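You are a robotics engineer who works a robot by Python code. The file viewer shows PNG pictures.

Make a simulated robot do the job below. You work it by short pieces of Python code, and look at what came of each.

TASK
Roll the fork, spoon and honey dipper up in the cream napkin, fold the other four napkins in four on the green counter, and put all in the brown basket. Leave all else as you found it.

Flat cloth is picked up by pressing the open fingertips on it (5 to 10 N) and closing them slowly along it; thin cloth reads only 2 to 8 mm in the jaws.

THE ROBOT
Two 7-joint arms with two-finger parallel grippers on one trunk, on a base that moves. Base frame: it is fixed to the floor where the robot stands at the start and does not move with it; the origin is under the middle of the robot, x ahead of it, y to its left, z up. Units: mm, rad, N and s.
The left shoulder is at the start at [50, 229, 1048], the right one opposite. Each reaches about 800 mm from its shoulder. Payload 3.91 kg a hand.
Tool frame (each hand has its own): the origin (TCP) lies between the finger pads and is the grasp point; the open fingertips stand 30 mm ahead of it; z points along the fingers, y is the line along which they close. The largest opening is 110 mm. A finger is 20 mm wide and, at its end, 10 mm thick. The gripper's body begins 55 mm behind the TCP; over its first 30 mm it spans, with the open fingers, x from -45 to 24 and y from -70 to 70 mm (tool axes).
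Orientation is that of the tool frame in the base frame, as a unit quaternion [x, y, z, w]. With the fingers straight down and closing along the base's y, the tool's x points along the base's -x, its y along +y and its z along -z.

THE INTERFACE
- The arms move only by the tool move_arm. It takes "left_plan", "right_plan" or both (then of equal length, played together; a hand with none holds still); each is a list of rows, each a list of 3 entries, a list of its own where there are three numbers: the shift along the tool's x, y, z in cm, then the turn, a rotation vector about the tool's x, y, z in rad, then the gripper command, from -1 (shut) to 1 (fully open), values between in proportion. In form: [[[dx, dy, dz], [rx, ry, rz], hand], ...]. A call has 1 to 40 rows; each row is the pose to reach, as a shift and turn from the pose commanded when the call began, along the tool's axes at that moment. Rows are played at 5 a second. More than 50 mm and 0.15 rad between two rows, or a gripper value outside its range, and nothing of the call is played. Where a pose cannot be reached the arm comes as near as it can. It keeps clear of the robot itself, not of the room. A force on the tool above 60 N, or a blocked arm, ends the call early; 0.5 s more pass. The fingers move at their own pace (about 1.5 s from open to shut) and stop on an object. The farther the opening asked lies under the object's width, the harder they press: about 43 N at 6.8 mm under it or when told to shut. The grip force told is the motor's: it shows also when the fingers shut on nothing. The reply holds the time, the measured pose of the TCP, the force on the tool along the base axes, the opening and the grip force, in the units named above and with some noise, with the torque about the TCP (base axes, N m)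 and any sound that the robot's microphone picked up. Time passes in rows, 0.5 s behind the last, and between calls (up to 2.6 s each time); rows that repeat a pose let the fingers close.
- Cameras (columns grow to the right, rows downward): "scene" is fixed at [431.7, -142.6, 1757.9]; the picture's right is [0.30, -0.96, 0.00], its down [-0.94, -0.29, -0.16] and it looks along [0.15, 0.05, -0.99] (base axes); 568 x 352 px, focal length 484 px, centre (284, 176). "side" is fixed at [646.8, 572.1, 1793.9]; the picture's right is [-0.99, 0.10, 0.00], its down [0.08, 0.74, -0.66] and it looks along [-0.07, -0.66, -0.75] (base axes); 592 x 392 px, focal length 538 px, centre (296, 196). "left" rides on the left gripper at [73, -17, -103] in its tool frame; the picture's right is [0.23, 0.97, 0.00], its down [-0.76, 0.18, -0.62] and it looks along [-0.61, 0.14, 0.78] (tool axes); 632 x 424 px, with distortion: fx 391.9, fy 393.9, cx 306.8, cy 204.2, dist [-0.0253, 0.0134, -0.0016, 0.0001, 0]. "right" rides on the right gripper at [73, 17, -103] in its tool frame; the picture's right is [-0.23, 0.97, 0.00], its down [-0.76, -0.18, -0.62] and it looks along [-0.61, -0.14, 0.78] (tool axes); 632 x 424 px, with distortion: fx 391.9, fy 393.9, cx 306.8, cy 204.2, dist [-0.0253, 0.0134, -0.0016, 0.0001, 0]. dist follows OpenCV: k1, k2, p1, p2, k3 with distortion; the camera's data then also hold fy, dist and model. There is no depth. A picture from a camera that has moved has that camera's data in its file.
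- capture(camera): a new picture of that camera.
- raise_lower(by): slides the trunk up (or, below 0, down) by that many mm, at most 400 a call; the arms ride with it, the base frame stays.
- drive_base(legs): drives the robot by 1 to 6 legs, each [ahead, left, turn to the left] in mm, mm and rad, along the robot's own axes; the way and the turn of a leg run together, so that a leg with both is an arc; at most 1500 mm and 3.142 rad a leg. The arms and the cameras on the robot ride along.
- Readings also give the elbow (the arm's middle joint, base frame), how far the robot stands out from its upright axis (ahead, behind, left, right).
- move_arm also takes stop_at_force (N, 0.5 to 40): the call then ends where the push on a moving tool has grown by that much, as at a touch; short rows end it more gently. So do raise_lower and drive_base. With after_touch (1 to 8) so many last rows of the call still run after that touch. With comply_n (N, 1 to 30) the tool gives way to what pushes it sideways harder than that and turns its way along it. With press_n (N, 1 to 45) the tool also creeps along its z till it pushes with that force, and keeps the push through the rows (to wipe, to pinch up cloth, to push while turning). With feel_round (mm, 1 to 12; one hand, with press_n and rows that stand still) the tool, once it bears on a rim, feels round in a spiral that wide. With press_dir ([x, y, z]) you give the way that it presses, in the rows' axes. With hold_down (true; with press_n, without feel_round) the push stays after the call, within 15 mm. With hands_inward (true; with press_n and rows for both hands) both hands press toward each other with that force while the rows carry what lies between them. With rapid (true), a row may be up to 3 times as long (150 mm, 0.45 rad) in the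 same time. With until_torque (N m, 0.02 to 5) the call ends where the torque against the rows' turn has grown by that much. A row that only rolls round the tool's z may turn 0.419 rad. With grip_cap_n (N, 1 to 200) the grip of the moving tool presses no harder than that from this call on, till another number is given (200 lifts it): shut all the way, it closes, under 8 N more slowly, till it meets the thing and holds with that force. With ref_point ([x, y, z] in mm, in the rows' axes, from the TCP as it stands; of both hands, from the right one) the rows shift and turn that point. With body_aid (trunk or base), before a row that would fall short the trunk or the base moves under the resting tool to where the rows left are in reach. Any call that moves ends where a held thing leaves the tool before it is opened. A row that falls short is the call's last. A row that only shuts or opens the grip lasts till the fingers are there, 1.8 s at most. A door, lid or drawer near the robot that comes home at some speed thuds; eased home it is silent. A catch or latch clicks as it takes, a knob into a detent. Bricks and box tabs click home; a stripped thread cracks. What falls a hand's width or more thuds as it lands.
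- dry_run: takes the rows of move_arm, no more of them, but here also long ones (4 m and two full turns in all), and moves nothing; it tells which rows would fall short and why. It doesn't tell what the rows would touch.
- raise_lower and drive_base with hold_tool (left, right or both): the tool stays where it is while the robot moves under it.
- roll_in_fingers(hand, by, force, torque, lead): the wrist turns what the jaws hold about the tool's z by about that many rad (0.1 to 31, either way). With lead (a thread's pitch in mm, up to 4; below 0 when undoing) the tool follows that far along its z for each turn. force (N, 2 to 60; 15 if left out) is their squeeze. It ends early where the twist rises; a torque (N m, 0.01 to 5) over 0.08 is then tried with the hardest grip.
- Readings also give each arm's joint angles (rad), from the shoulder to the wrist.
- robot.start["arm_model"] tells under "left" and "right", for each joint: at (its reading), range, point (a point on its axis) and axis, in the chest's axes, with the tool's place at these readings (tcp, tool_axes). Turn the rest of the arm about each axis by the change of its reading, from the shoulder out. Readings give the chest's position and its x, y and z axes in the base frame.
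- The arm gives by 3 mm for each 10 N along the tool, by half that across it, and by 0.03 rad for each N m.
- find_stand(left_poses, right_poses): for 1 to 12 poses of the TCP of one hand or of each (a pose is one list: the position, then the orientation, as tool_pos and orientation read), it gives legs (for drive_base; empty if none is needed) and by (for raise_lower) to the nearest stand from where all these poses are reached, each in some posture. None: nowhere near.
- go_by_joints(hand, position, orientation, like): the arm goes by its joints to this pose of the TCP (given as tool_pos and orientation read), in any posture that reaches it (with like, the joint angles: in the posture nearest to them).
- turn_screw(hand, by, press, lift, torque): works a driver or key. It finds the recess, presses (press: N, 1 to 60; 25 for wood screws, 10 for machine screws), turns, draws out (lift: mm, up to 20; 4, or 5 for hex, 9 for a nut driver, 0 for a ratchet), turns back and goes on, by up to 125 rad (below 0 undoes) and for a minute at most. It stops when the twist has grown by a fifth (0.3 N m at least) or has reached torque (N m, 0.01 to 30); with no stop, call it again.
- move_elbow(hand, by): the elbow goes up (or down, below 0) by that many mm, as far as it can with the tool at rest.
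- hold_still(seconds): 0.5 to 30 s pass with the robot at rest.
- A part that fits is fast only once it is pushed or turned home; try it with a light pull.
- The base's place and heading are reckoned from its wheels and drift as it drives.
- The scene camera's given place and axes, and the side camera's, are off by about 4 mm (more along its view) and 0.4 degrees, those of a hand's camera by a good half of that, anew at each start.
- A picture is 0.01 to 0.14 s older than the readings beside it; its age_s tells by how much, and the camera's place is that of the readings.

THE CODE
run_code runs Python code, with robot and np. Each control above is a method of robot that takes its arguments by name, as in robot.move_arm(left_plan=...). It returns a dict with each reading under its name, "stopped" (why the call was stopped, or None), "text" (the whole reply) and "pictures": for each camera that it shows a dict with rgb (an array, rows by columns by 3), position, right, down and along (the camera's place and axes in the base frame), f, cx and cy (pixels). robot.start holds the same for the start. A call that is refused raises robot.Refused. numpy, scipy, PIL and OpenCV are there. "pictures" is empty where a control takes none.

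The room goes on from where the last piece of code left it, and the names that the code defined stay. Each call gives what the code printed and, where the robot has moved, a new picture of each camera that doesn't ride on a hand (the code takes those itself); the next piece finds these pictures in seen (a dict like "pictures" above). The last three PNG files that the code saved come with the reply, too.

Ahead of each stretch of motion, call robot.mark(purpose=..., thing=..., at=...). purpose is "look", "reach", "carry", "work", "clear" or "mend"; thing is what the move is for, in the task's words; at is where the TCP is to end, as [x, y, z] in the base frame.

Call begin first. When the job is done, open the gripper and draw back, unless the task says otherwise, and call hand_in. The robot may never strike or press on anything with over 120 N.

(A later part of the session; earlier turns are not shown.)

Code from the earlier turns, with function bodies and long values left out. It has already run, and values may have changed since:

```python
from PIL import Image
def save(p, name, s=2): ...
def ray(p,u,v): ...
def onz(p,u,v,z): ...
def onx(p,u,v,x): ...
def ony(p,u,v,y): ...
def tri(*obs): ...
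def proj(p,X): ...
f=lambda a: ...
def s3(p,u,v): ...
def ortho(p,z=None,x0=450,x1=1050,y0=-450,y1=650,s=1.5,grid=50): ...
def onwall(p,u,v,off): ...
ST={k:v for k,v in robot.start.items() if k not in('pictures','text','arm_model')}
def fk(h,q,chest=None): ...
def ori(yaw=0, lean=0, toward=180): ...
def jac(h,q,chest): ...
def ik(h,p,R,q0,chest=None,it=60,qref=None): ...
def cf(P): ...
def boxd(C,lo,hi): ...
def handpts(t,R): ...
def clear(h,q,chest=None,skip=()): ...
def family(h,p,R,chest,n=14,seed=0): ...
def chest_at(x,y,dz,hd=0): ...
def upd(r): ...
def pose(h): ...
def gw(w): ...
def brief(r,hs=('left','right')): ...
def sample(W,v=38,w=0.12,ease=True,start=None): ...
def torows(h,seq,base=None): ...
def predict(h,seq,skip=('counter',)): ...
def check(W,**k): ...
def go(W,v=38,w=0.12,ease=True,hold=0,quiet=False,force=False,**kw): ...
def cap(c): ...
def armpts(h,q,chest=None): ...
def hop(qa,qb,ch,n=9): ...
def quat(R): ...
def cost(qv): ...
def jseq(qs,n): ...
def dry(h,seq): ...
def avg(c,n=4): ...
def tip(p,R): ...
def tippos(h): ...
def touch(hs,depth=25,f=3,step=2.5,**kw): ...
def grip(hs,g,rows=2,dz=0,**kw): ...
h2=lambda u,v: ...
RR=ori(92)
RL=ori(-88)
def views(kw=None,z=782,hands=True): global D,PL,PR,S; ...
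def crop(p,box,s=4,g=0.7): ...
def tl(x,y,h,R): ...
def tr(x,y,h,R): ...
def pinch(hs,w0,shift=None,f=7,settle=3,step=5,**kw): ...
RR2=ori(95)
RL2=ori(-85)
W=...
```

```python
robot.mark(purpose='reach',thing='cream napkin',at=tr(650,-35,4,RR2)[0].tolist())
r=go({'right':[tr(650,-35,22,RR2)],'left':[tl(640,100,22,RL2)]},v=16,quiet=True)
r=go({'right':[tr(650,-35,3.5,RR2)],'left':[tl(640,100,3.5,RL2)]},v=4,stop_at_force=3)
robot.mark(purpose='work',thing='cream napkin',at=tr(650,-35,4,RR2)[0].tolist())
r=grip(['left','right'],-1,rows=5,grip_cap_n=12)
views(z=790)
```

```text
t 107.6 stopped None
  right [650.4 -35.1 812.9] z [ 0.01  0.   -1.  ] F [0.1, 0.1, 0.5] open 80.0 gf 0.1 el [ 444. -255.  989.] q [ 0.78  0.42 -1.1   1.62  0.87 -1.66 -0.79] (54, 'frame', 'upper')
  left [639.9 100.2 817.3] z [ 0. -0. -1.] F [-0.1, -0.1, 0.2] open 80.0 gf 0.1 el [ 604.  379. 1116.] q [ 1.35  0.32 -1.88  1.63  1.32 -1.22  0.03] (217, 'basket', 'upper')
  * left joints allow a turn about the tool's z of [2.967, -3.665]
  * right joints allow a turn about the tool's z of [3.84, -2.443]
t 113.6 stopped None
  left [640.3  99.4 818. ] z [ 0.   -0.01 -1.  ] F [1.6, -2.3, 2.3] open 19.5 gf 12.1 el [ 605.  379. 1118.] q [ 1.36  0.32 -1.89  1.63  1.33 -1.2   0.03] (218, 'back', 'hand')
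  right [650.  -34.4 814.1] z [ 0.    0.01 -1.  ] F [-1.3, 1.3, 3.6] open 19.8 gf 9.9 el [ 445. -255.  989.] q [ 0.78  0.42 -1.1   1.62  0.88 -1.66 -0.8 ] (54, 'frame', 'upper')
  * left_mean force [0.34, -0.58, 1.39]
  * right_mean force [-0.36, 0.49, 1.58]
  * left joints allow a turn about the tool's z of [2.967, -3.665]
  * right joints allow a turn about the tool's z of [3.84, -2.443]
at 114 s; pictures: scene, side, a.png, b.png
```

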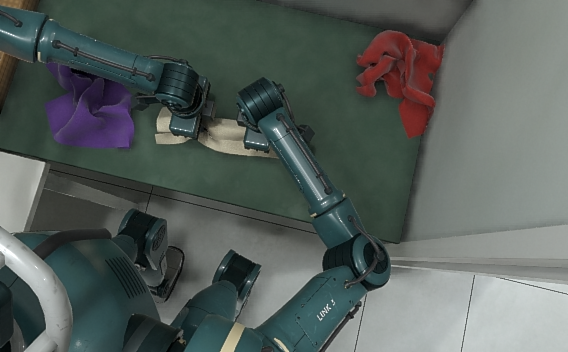

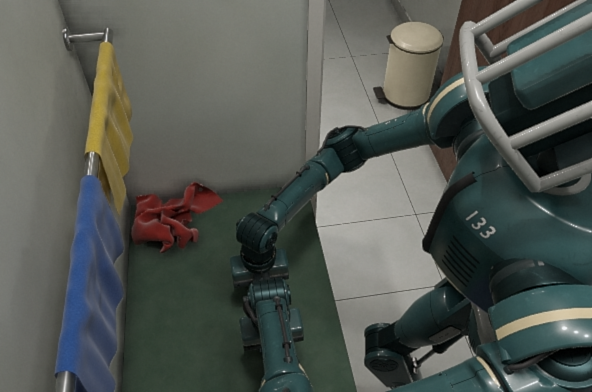

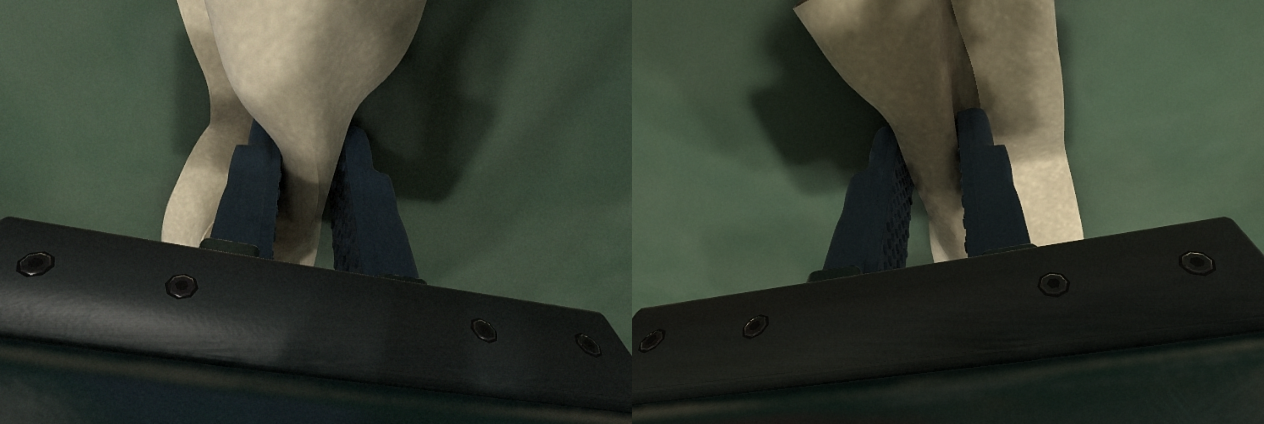

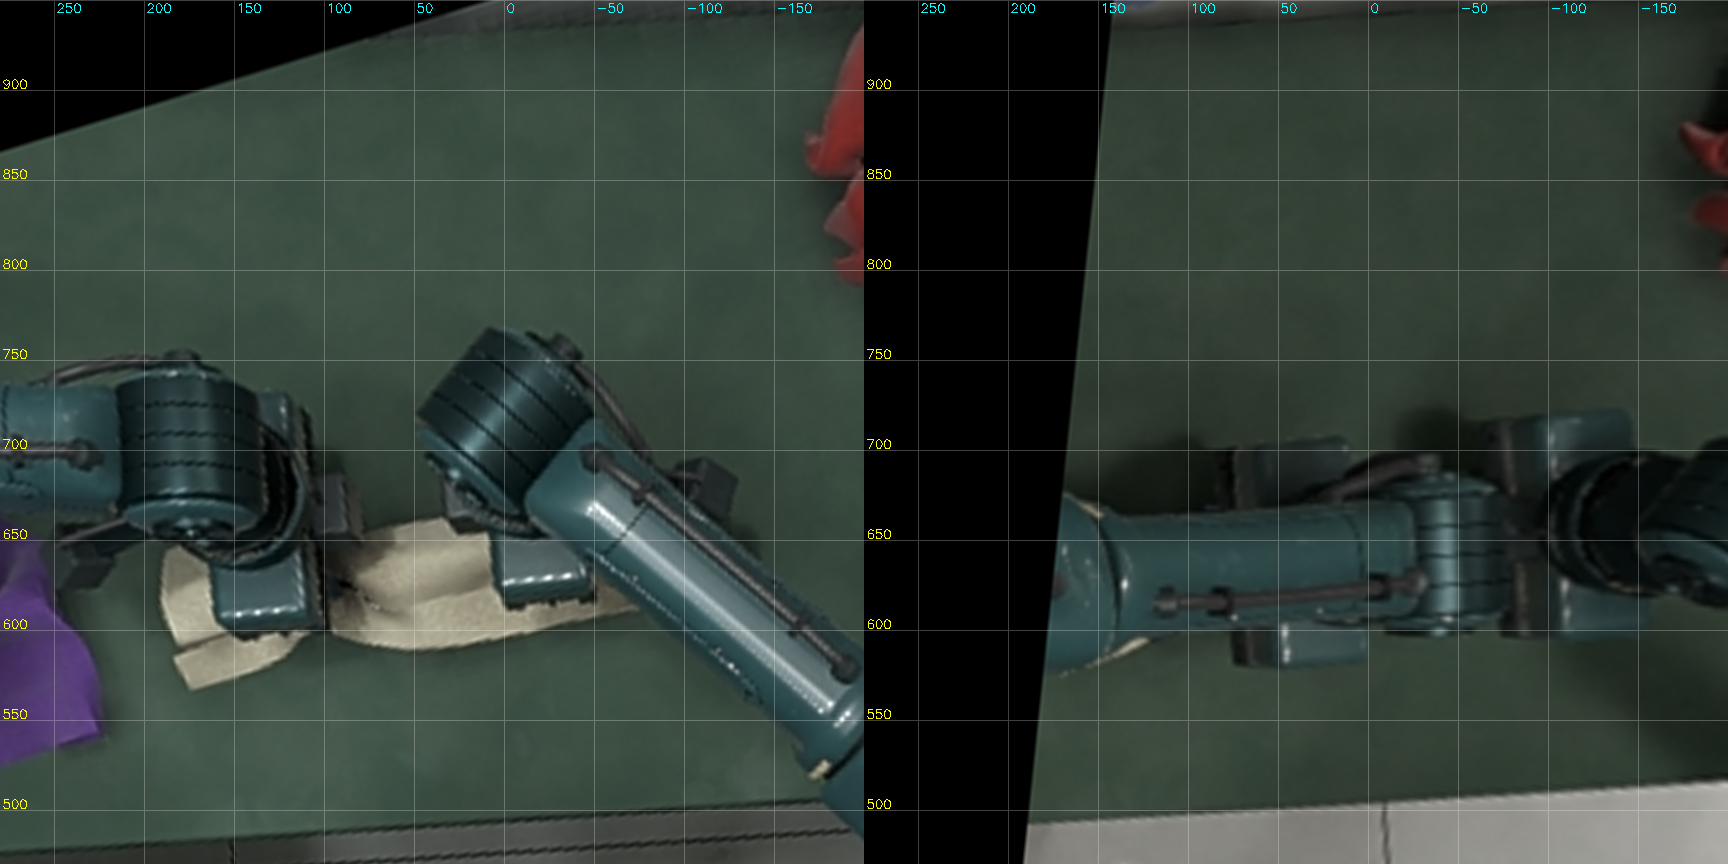

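```python
robot.mark(purpose='work',thing='cream napkin',at=tr(685,-35,68,RR2)[0].tolist())
W={'right':[tr(655,-34.5,30,RR2),tr(690,-34.5,68,RR2)],'left':[tl(645,99.5,30,RL2),tl(680,99.5,68,RL2)]}
r=go(W,v=13)
views(z=830)
```

```text
t 115.7 stopped None
  right [690.3 -35.5 875.9] z [ 0.  0. -1.] F [-0.7, 0.0, 0.5] open 2.2 gf 18.8 el [ 477. -242. 1017.] q [ 0.92  0.37 -1.04  1.54  0.95 -1.77 -0.82] (59, 'frame', 'upper')
  left [679.3  99.6 880.3] z [ 0.    0.01 -1.  ] F [0.5, 0.0, -1.1] open 13.9 gf 8.4 el [ 610.  379. 1150.] q [ 1.46  0.32 -1.8   1.57  1.46 -1.32 -0.09] (181, 'back', 'hand')
  * left joints allow a turn about the tool's z of [2.793, -3.142]
  * right joints allow a turn about the tool's z of [4.014, -2.269]
at 116 s; pictures: scene, side, a.png, b.png
```

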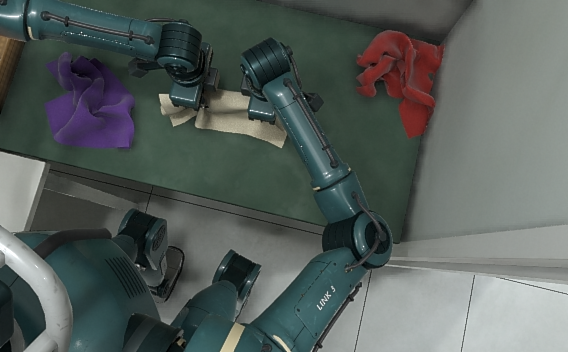

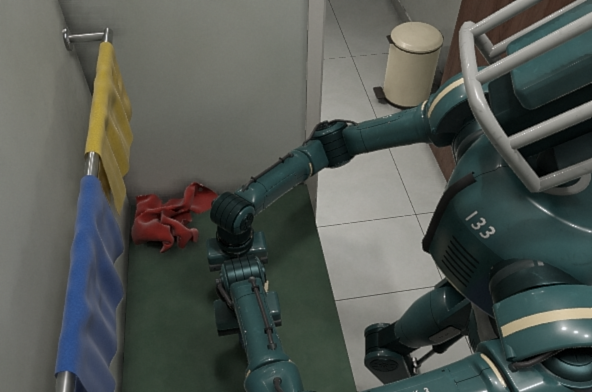

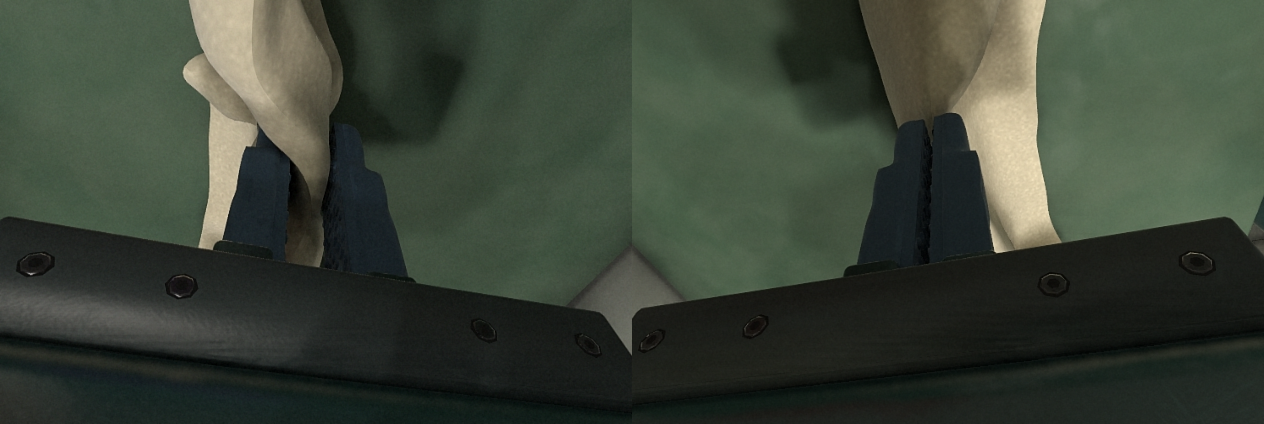

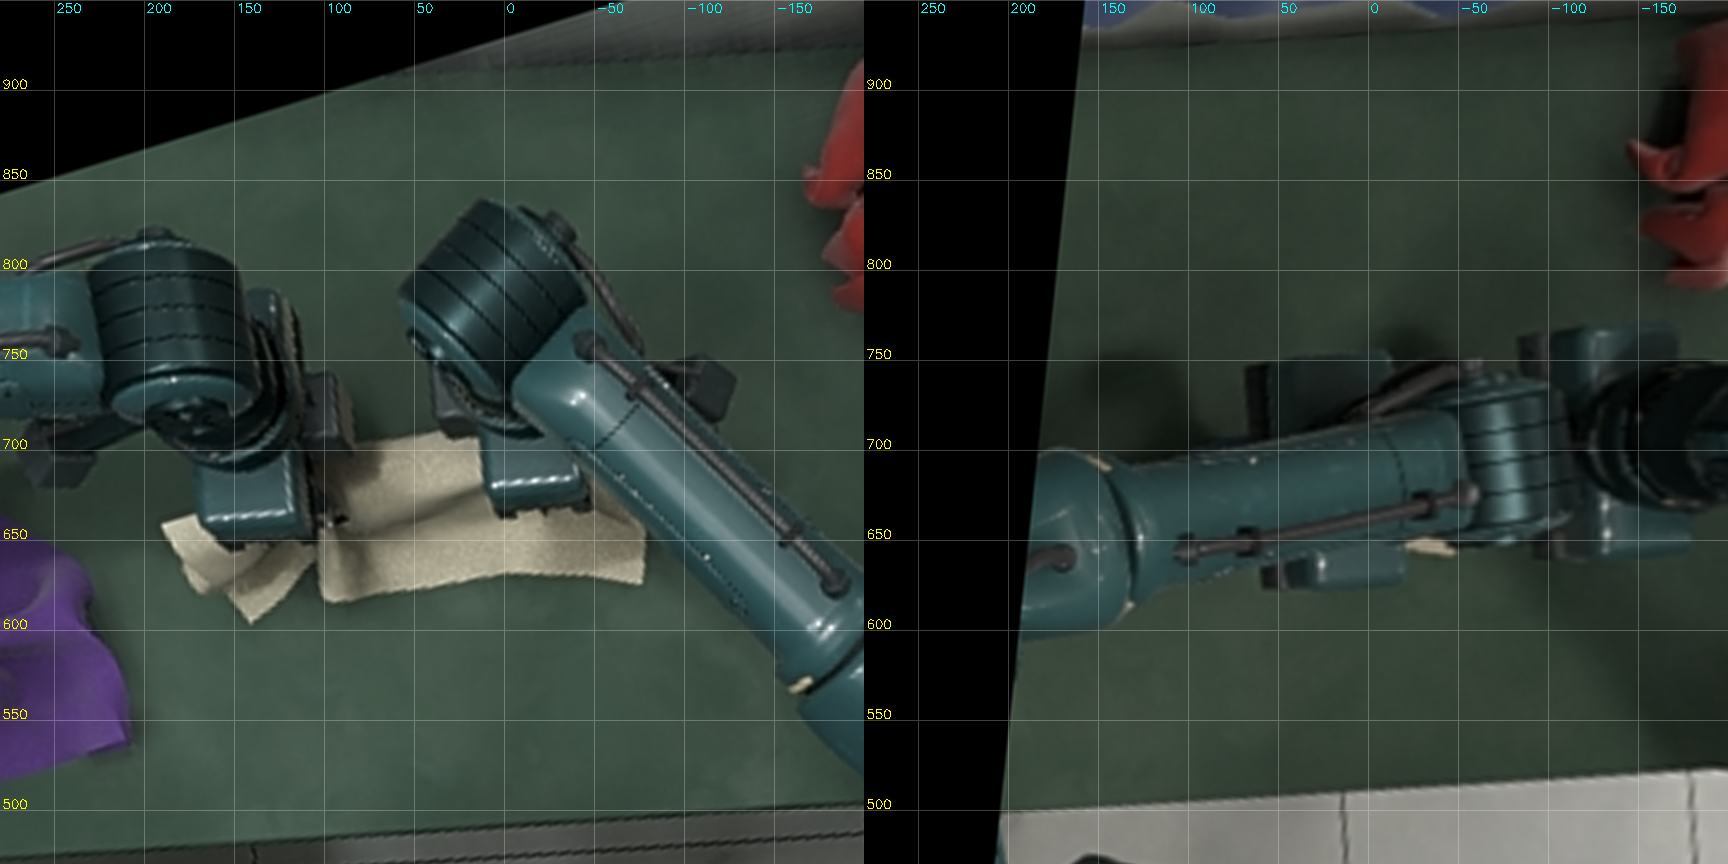

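```python
S=avg('scene',6);D=avg('side',6)
Image.fromarray(np.concatenate([crop(S,(140,60,320,170),7),],1)).save('a.png')
Image.fromarray(np.concatenate([crop(avg('left'),(150,0,450,280),3),crop(avg('right'),(180,0,480,280),3)],1)).save('b.png')
Image.fromarray(crop(D,(190,230,330,392),6)).save('c.png')
```

```text
at 116 s; pictures: a.png, b.png, c.png
```

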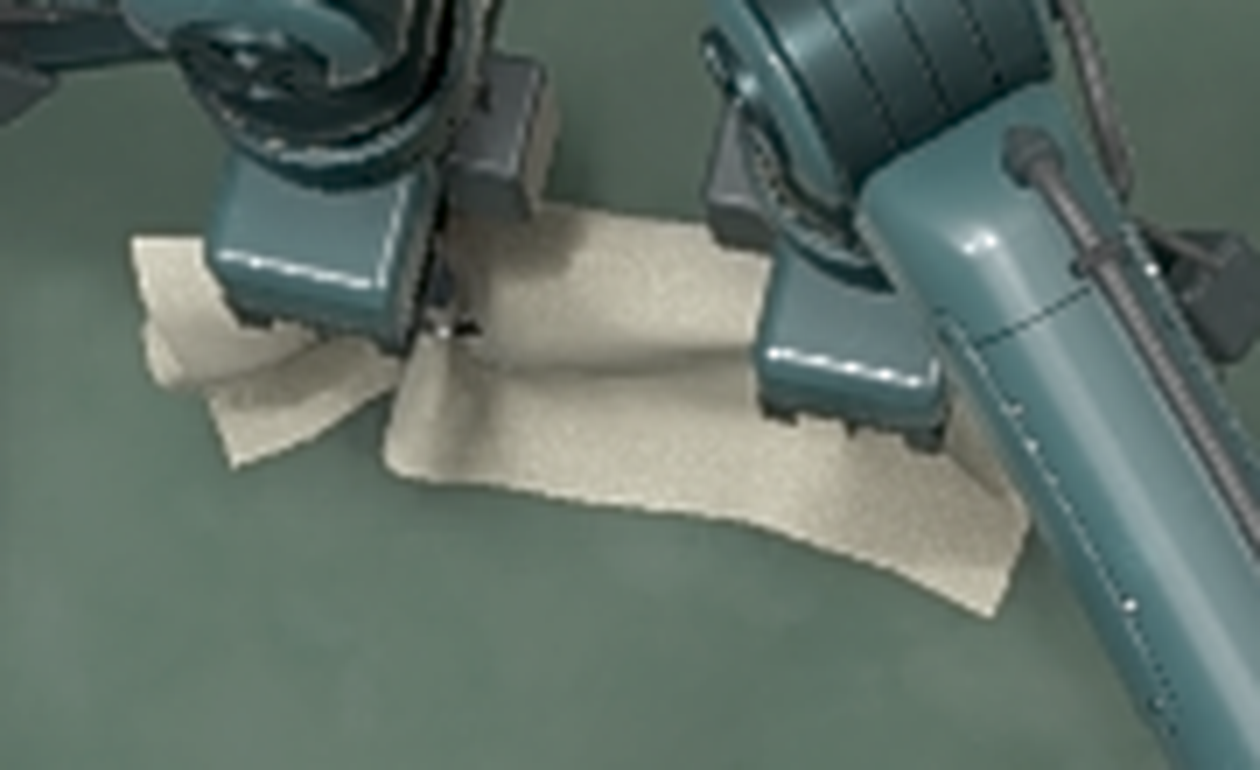

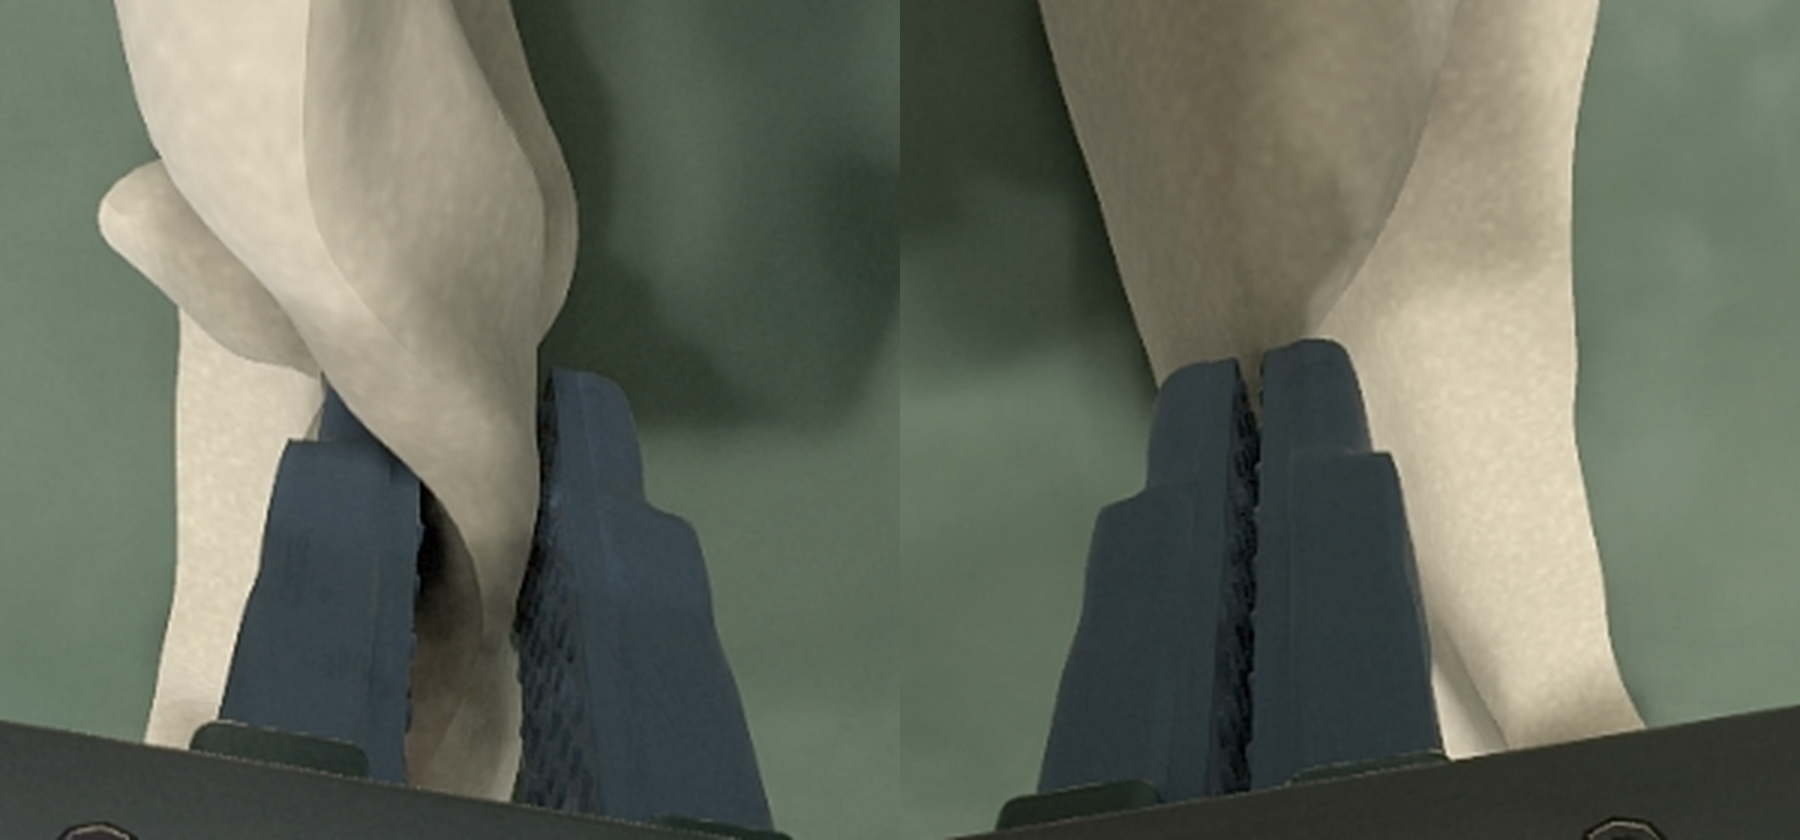

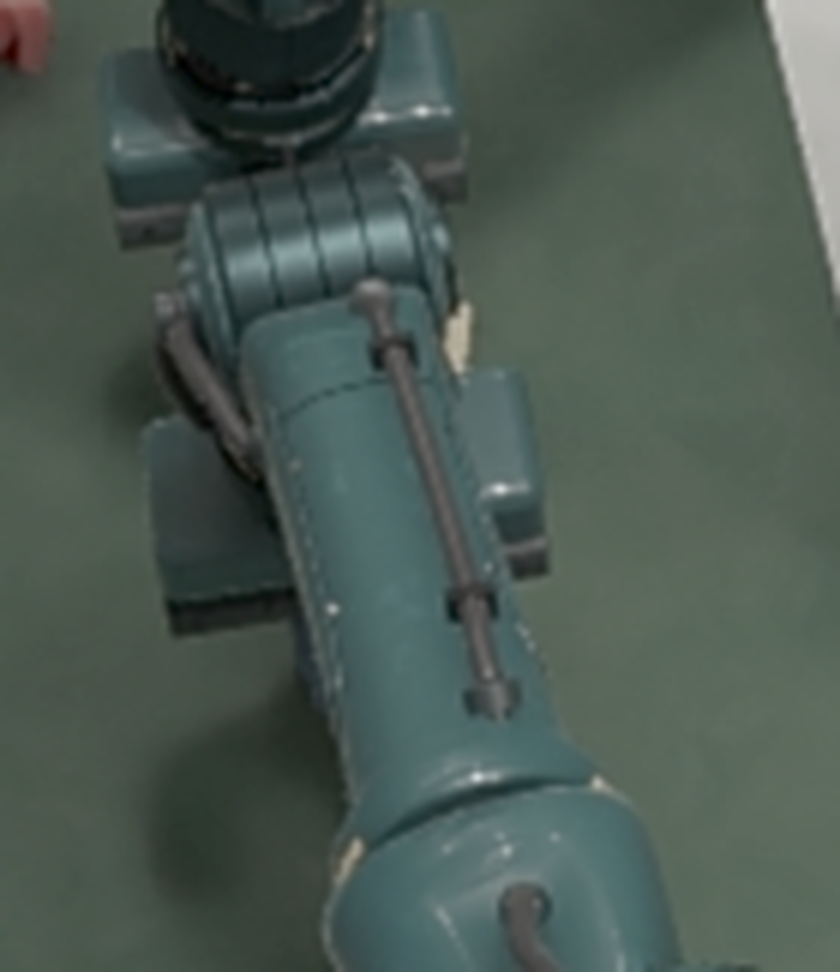

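```python
print(tri((S,140+993/7-.5,60+616/7-.5),(D,190+470/6-.5,230+303/6-.5)))
PL=cap('left');PR=cap('right')
for z in (782,800,820):
    print(z,'S hem',[onz(S,140+u/7-.5,60+v/7-.5,z).round()[:2].tolist() for u,v in[(993,616),(740,522),(560,492),(395,475),(235,467),(132,238)]])
    print('  R hem',[onz(PR,180+(u-900)/3,v/3,z-2).round()[:2].tolist() for u,v in[(1598,5),(1573,300),(1605,600),(1643,725)]])
    print('  L hem',[onz(PL,150+u/3,v/3,z+2).round()[:2].tolist() for u,v in[(178,320),(175,560),(148,735)]])
r=upd(robot.hold_still(seconds=0.5)) if False else None
```

```text
(array([638.2, -74.7, 787.2]), [3.2, 3.2])
782 S hem [[636.0, -73.0], [641.0, 7.0], [634.0, 60.0], [624.0, 109.0], [613.0, 155.0], [670.0, 208.0]]
  R hem [[637.0, -64.0], [641.0, -17.0], [634.0, 53.0], [625.0, 91.0]]
  L hem [[634.0, 69.0], [642.0, 17.0], [643.0, -35.0]]
800 S hem [[632.0, -75.0], [637.0, 4.0], [630.0, 57.0], [621.0, 104.0], [609.0, 149.0], [666.0, 201.0]]
  R hem [[641.0, -68.0], [645.0, -25.0], [638.0, 38.0], [630.0, 73.0]]
  L hem [[636.0, 78.0], [643.0, 30.0], [645.0, -17.0]]
820 S hem [[628.0, -76.0], [633.0, 1.0], [626.0, 52.0], [617.0, 99.0], [606.0, 143.0], [661.0, 194.0]]
  R hem [[646.0, -73.0], [649.0, -35.0], [643.0, 21.0], [635.0, 53.0]]
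  L hem [[638.0, 89.0], [644.0, 46.0], [646.0, 4.0]]
at 116 s; pictures: none, as the robot has not moved
```

```python
for k in ('left_force','left_ft_torque','right_force','right_ft_torque'): print(k,ST[k])
c=robot.capture(camera='left');print(c['text'])
```

```text
left_force [0.5, 0.0, -1.1]
left_ft_torque [0.07, -0.03, 0.07]
right_force [-0.7, 0.0, 0.5]
right_ft_torque [-0.02, 0.03, 0.01]
taken
at 116 s; pictures: none, as the robot has not moved
```

```python
RR3=ori(95,24,5);RL3=ori(-85,24,5)
robot.mark(purpose='work',thing='cream napkin',at=tr(625,-35,22,RR3)[0].tolist())
W={'right':[tr(712,-35,104,RR2)],'left':[tl(702,99.5,100,RL2)]}
r=go(W,v=12)
views(z=830)
W={'right':[tr(690,-35,84,RR2),tr(655,-35,52,RR2),tr(628,-35,30,RR3)],'left':[tl(680,99.5,76,RL2),tl(645,99.5,42,RL2),tl(618,99.5,18,RL3)]}
check(W,v=12)
```

```text
t 118.0 stopped None
  right [712.  -34.7 912.2] z [ 0.   -0.01 -1.  ] F [0.1, 0.4, 0.2] open 2.2 gf 14.3 el [ 496. -233. 1038.] q [ 1.01  0.32 -1.02  1.48  0.99 -1.83 -0.86] (68, 'frame', 'upper')
  left [702.8  99.5 912.7] z [-0.01 -0.   -1.  ] F [0.0, -0.2, -1.1] open 13.6 gf 12.2 el [ 612.  379. 1168.] q [ 1.52  0.33 -1.77  1.52  1.54 -1.35 -0.16] (156, 'back', 'hand')
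  * left joints allow a turn about the tool's z of [2.793, -3.142]
  * right joints allow a turn about the tool's z of [4.014, -2.269]
right 12 rows {'clear': (49, 'frame', 'upper', 6), 'ikerr': np.float64(0.0), 'lim': np.float64(0.05), 'q': [0.9, 0.27, -1.07, 1.3, 1.14, -1.96, -0.88], 'el': [481.0, -214.0, 1005.0]}
left 12 rows {'clear': (160, 'back', 'hand', 0), 'ikerr': np.float64(0.1), 'lim': np.float64(0.64), 'q': [1.29, 0.29, -1.77, 1.37, 1.77, -1.37, -0.34], 'el': [601.0, 371.0, 1100.0]}
dry: every row is in reach
at 119 s; pictures: scene, side, a.png, b.png
```

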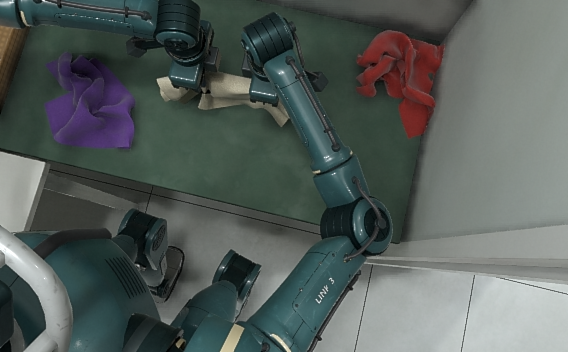

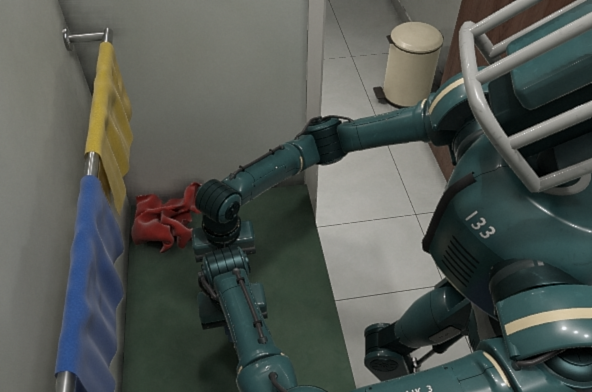

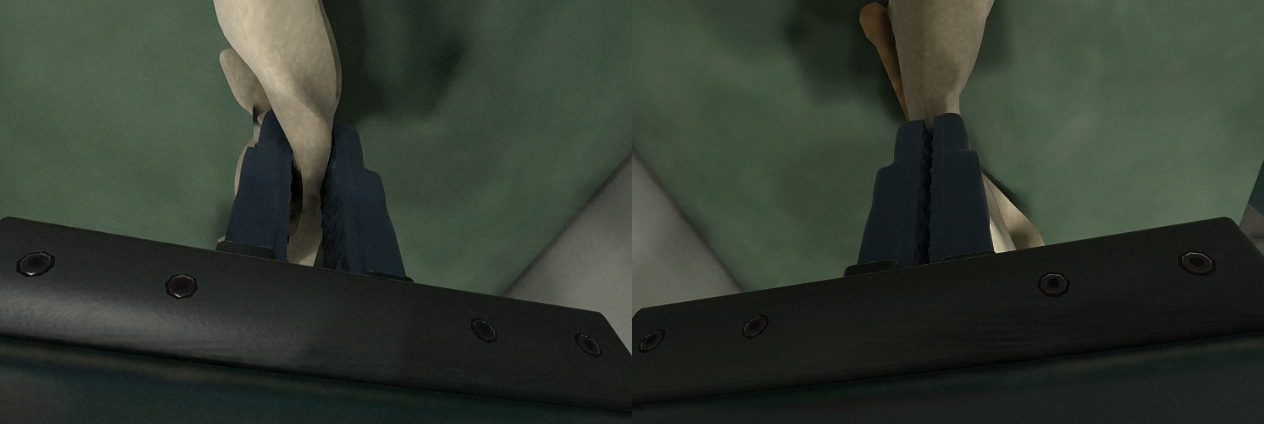

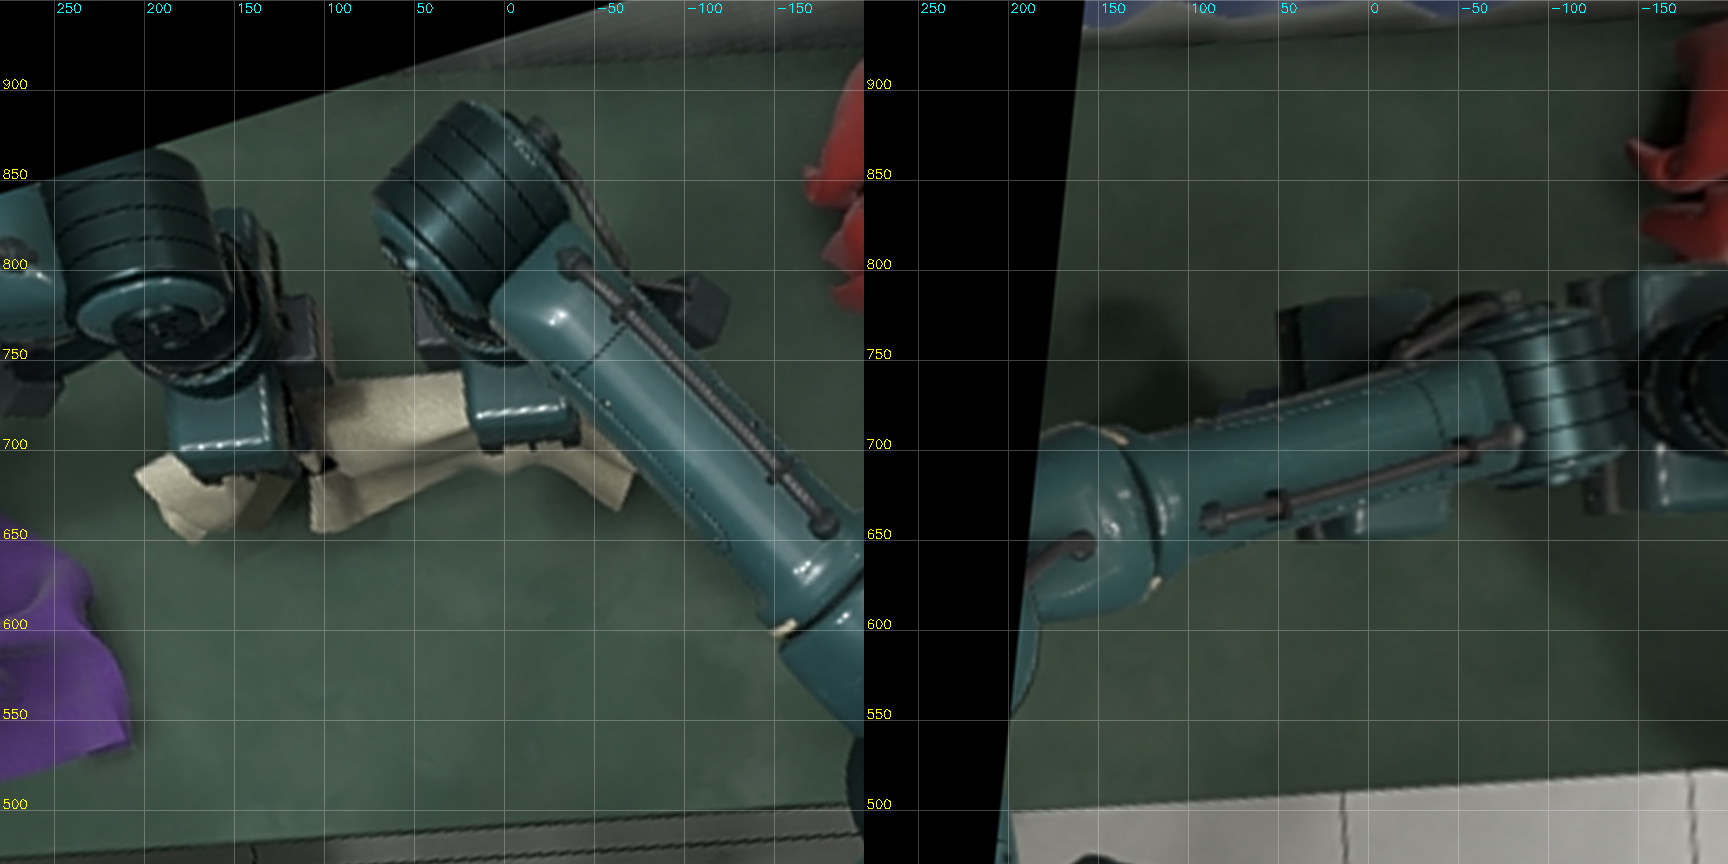

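```python
S=avg('scene',6);D=avg('side',6);PL=avg('left');PR=avg('right')
Image.fromarray(crop(S,(140,40,330,150),7)).save('a.png')
Image.fromarray(np.concatenate([crop(PL,(150,0,450,280),3,.6),crop(PR,(150,0,450,280),3,.6)],1)).save('b.png')
for z in (786,810,840,870): print(z,onz(PR,242,15,z).round(),onz(PR,270,110,z).round())
for k in ('left_force','left_ft_torque','right_force','right_ft_torque'): print(k,ST[k])
```

```text
786 [744. -64. 786.] [740.  -8. 786.]
810 [740. -69. 810.] [736. -19. 810.]
840 [734. -75. 840.] [731. -32. 840.]
870 [728. -81. 870.] [726. -45. 870.]
left_force [0.0, -0.2, -1.1]
left_ft_torque [0.04, -0.01, -0.01]
right_force [0.1, 0.4, 0.2]
right_ft_torque [-0.04, 0.02, 0.01]
at 119 s; pictures: a.png, b.png
```

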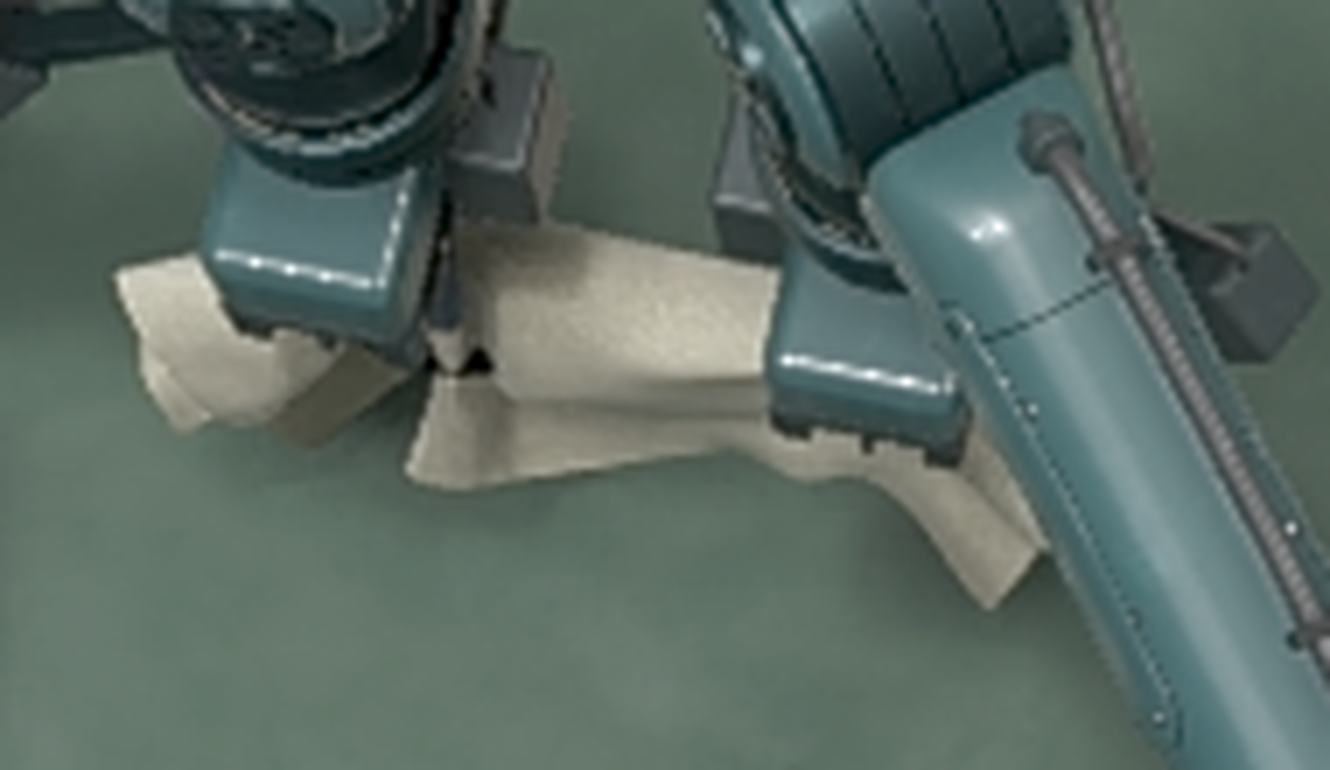

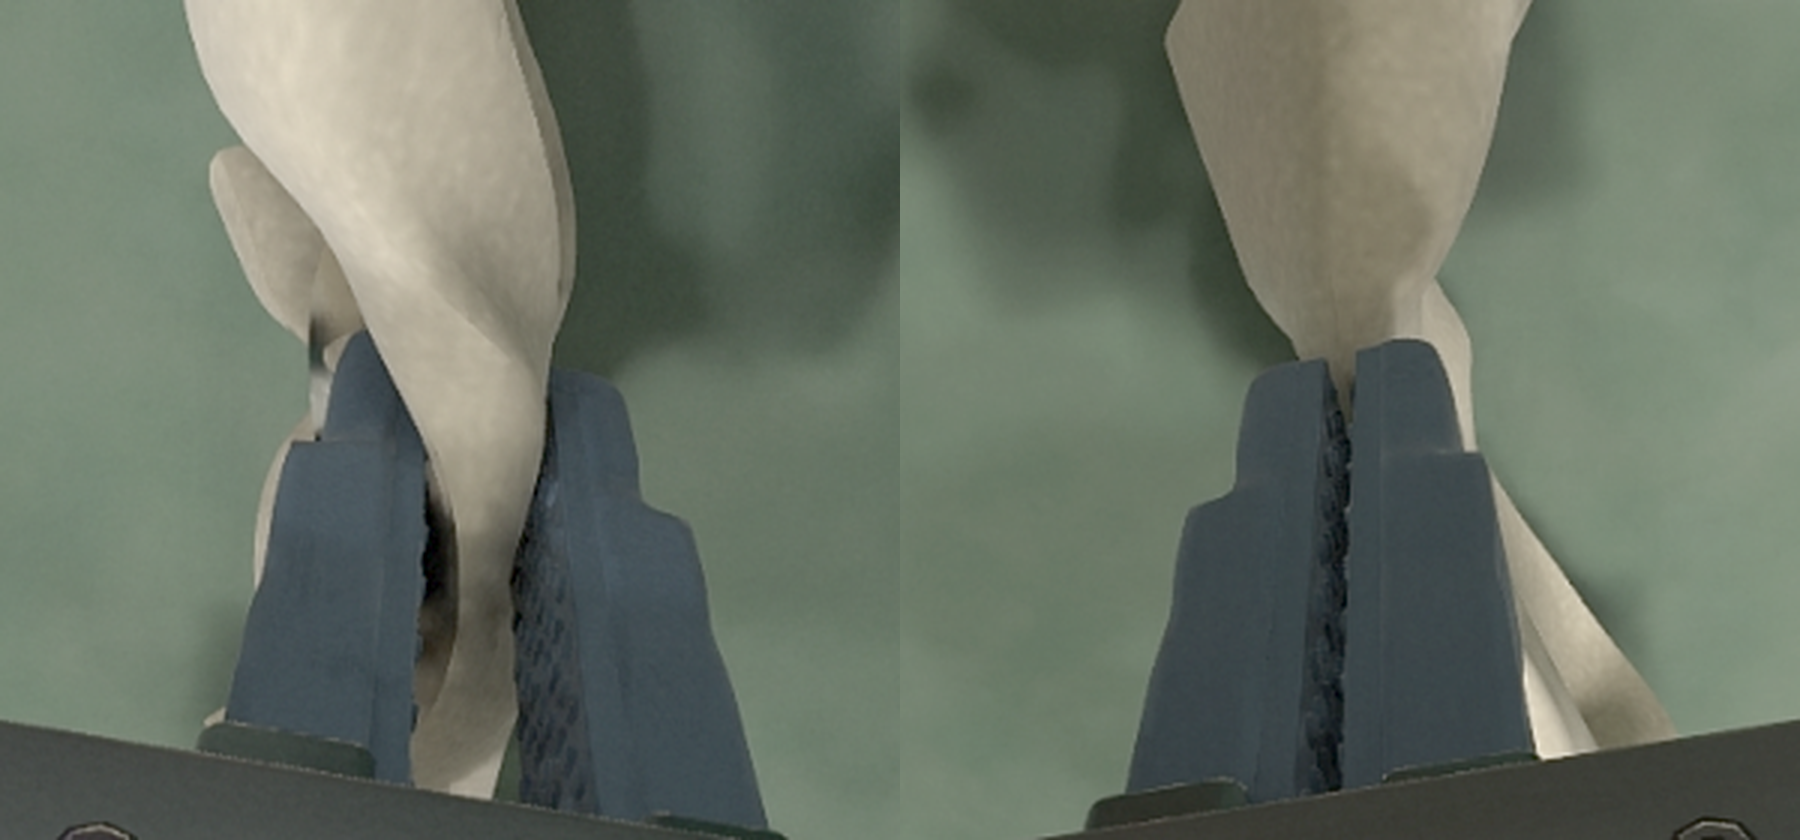

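```python
Image.fromarray(crop(S,(0,0,568,352),3,.8)).save('a.png')
Image.fromarray(crop(D,(100,150,420,392),5,.7)).save('b.png')
Image.fromarray(np.concatenate([crop(PL,(0,0,632,320),2,.6),crop(PR,(0,0,632,320),2,.6)],0)).save('c.png')
```

```text
at 119 s; pictures: a.png, b.png, c.png
```

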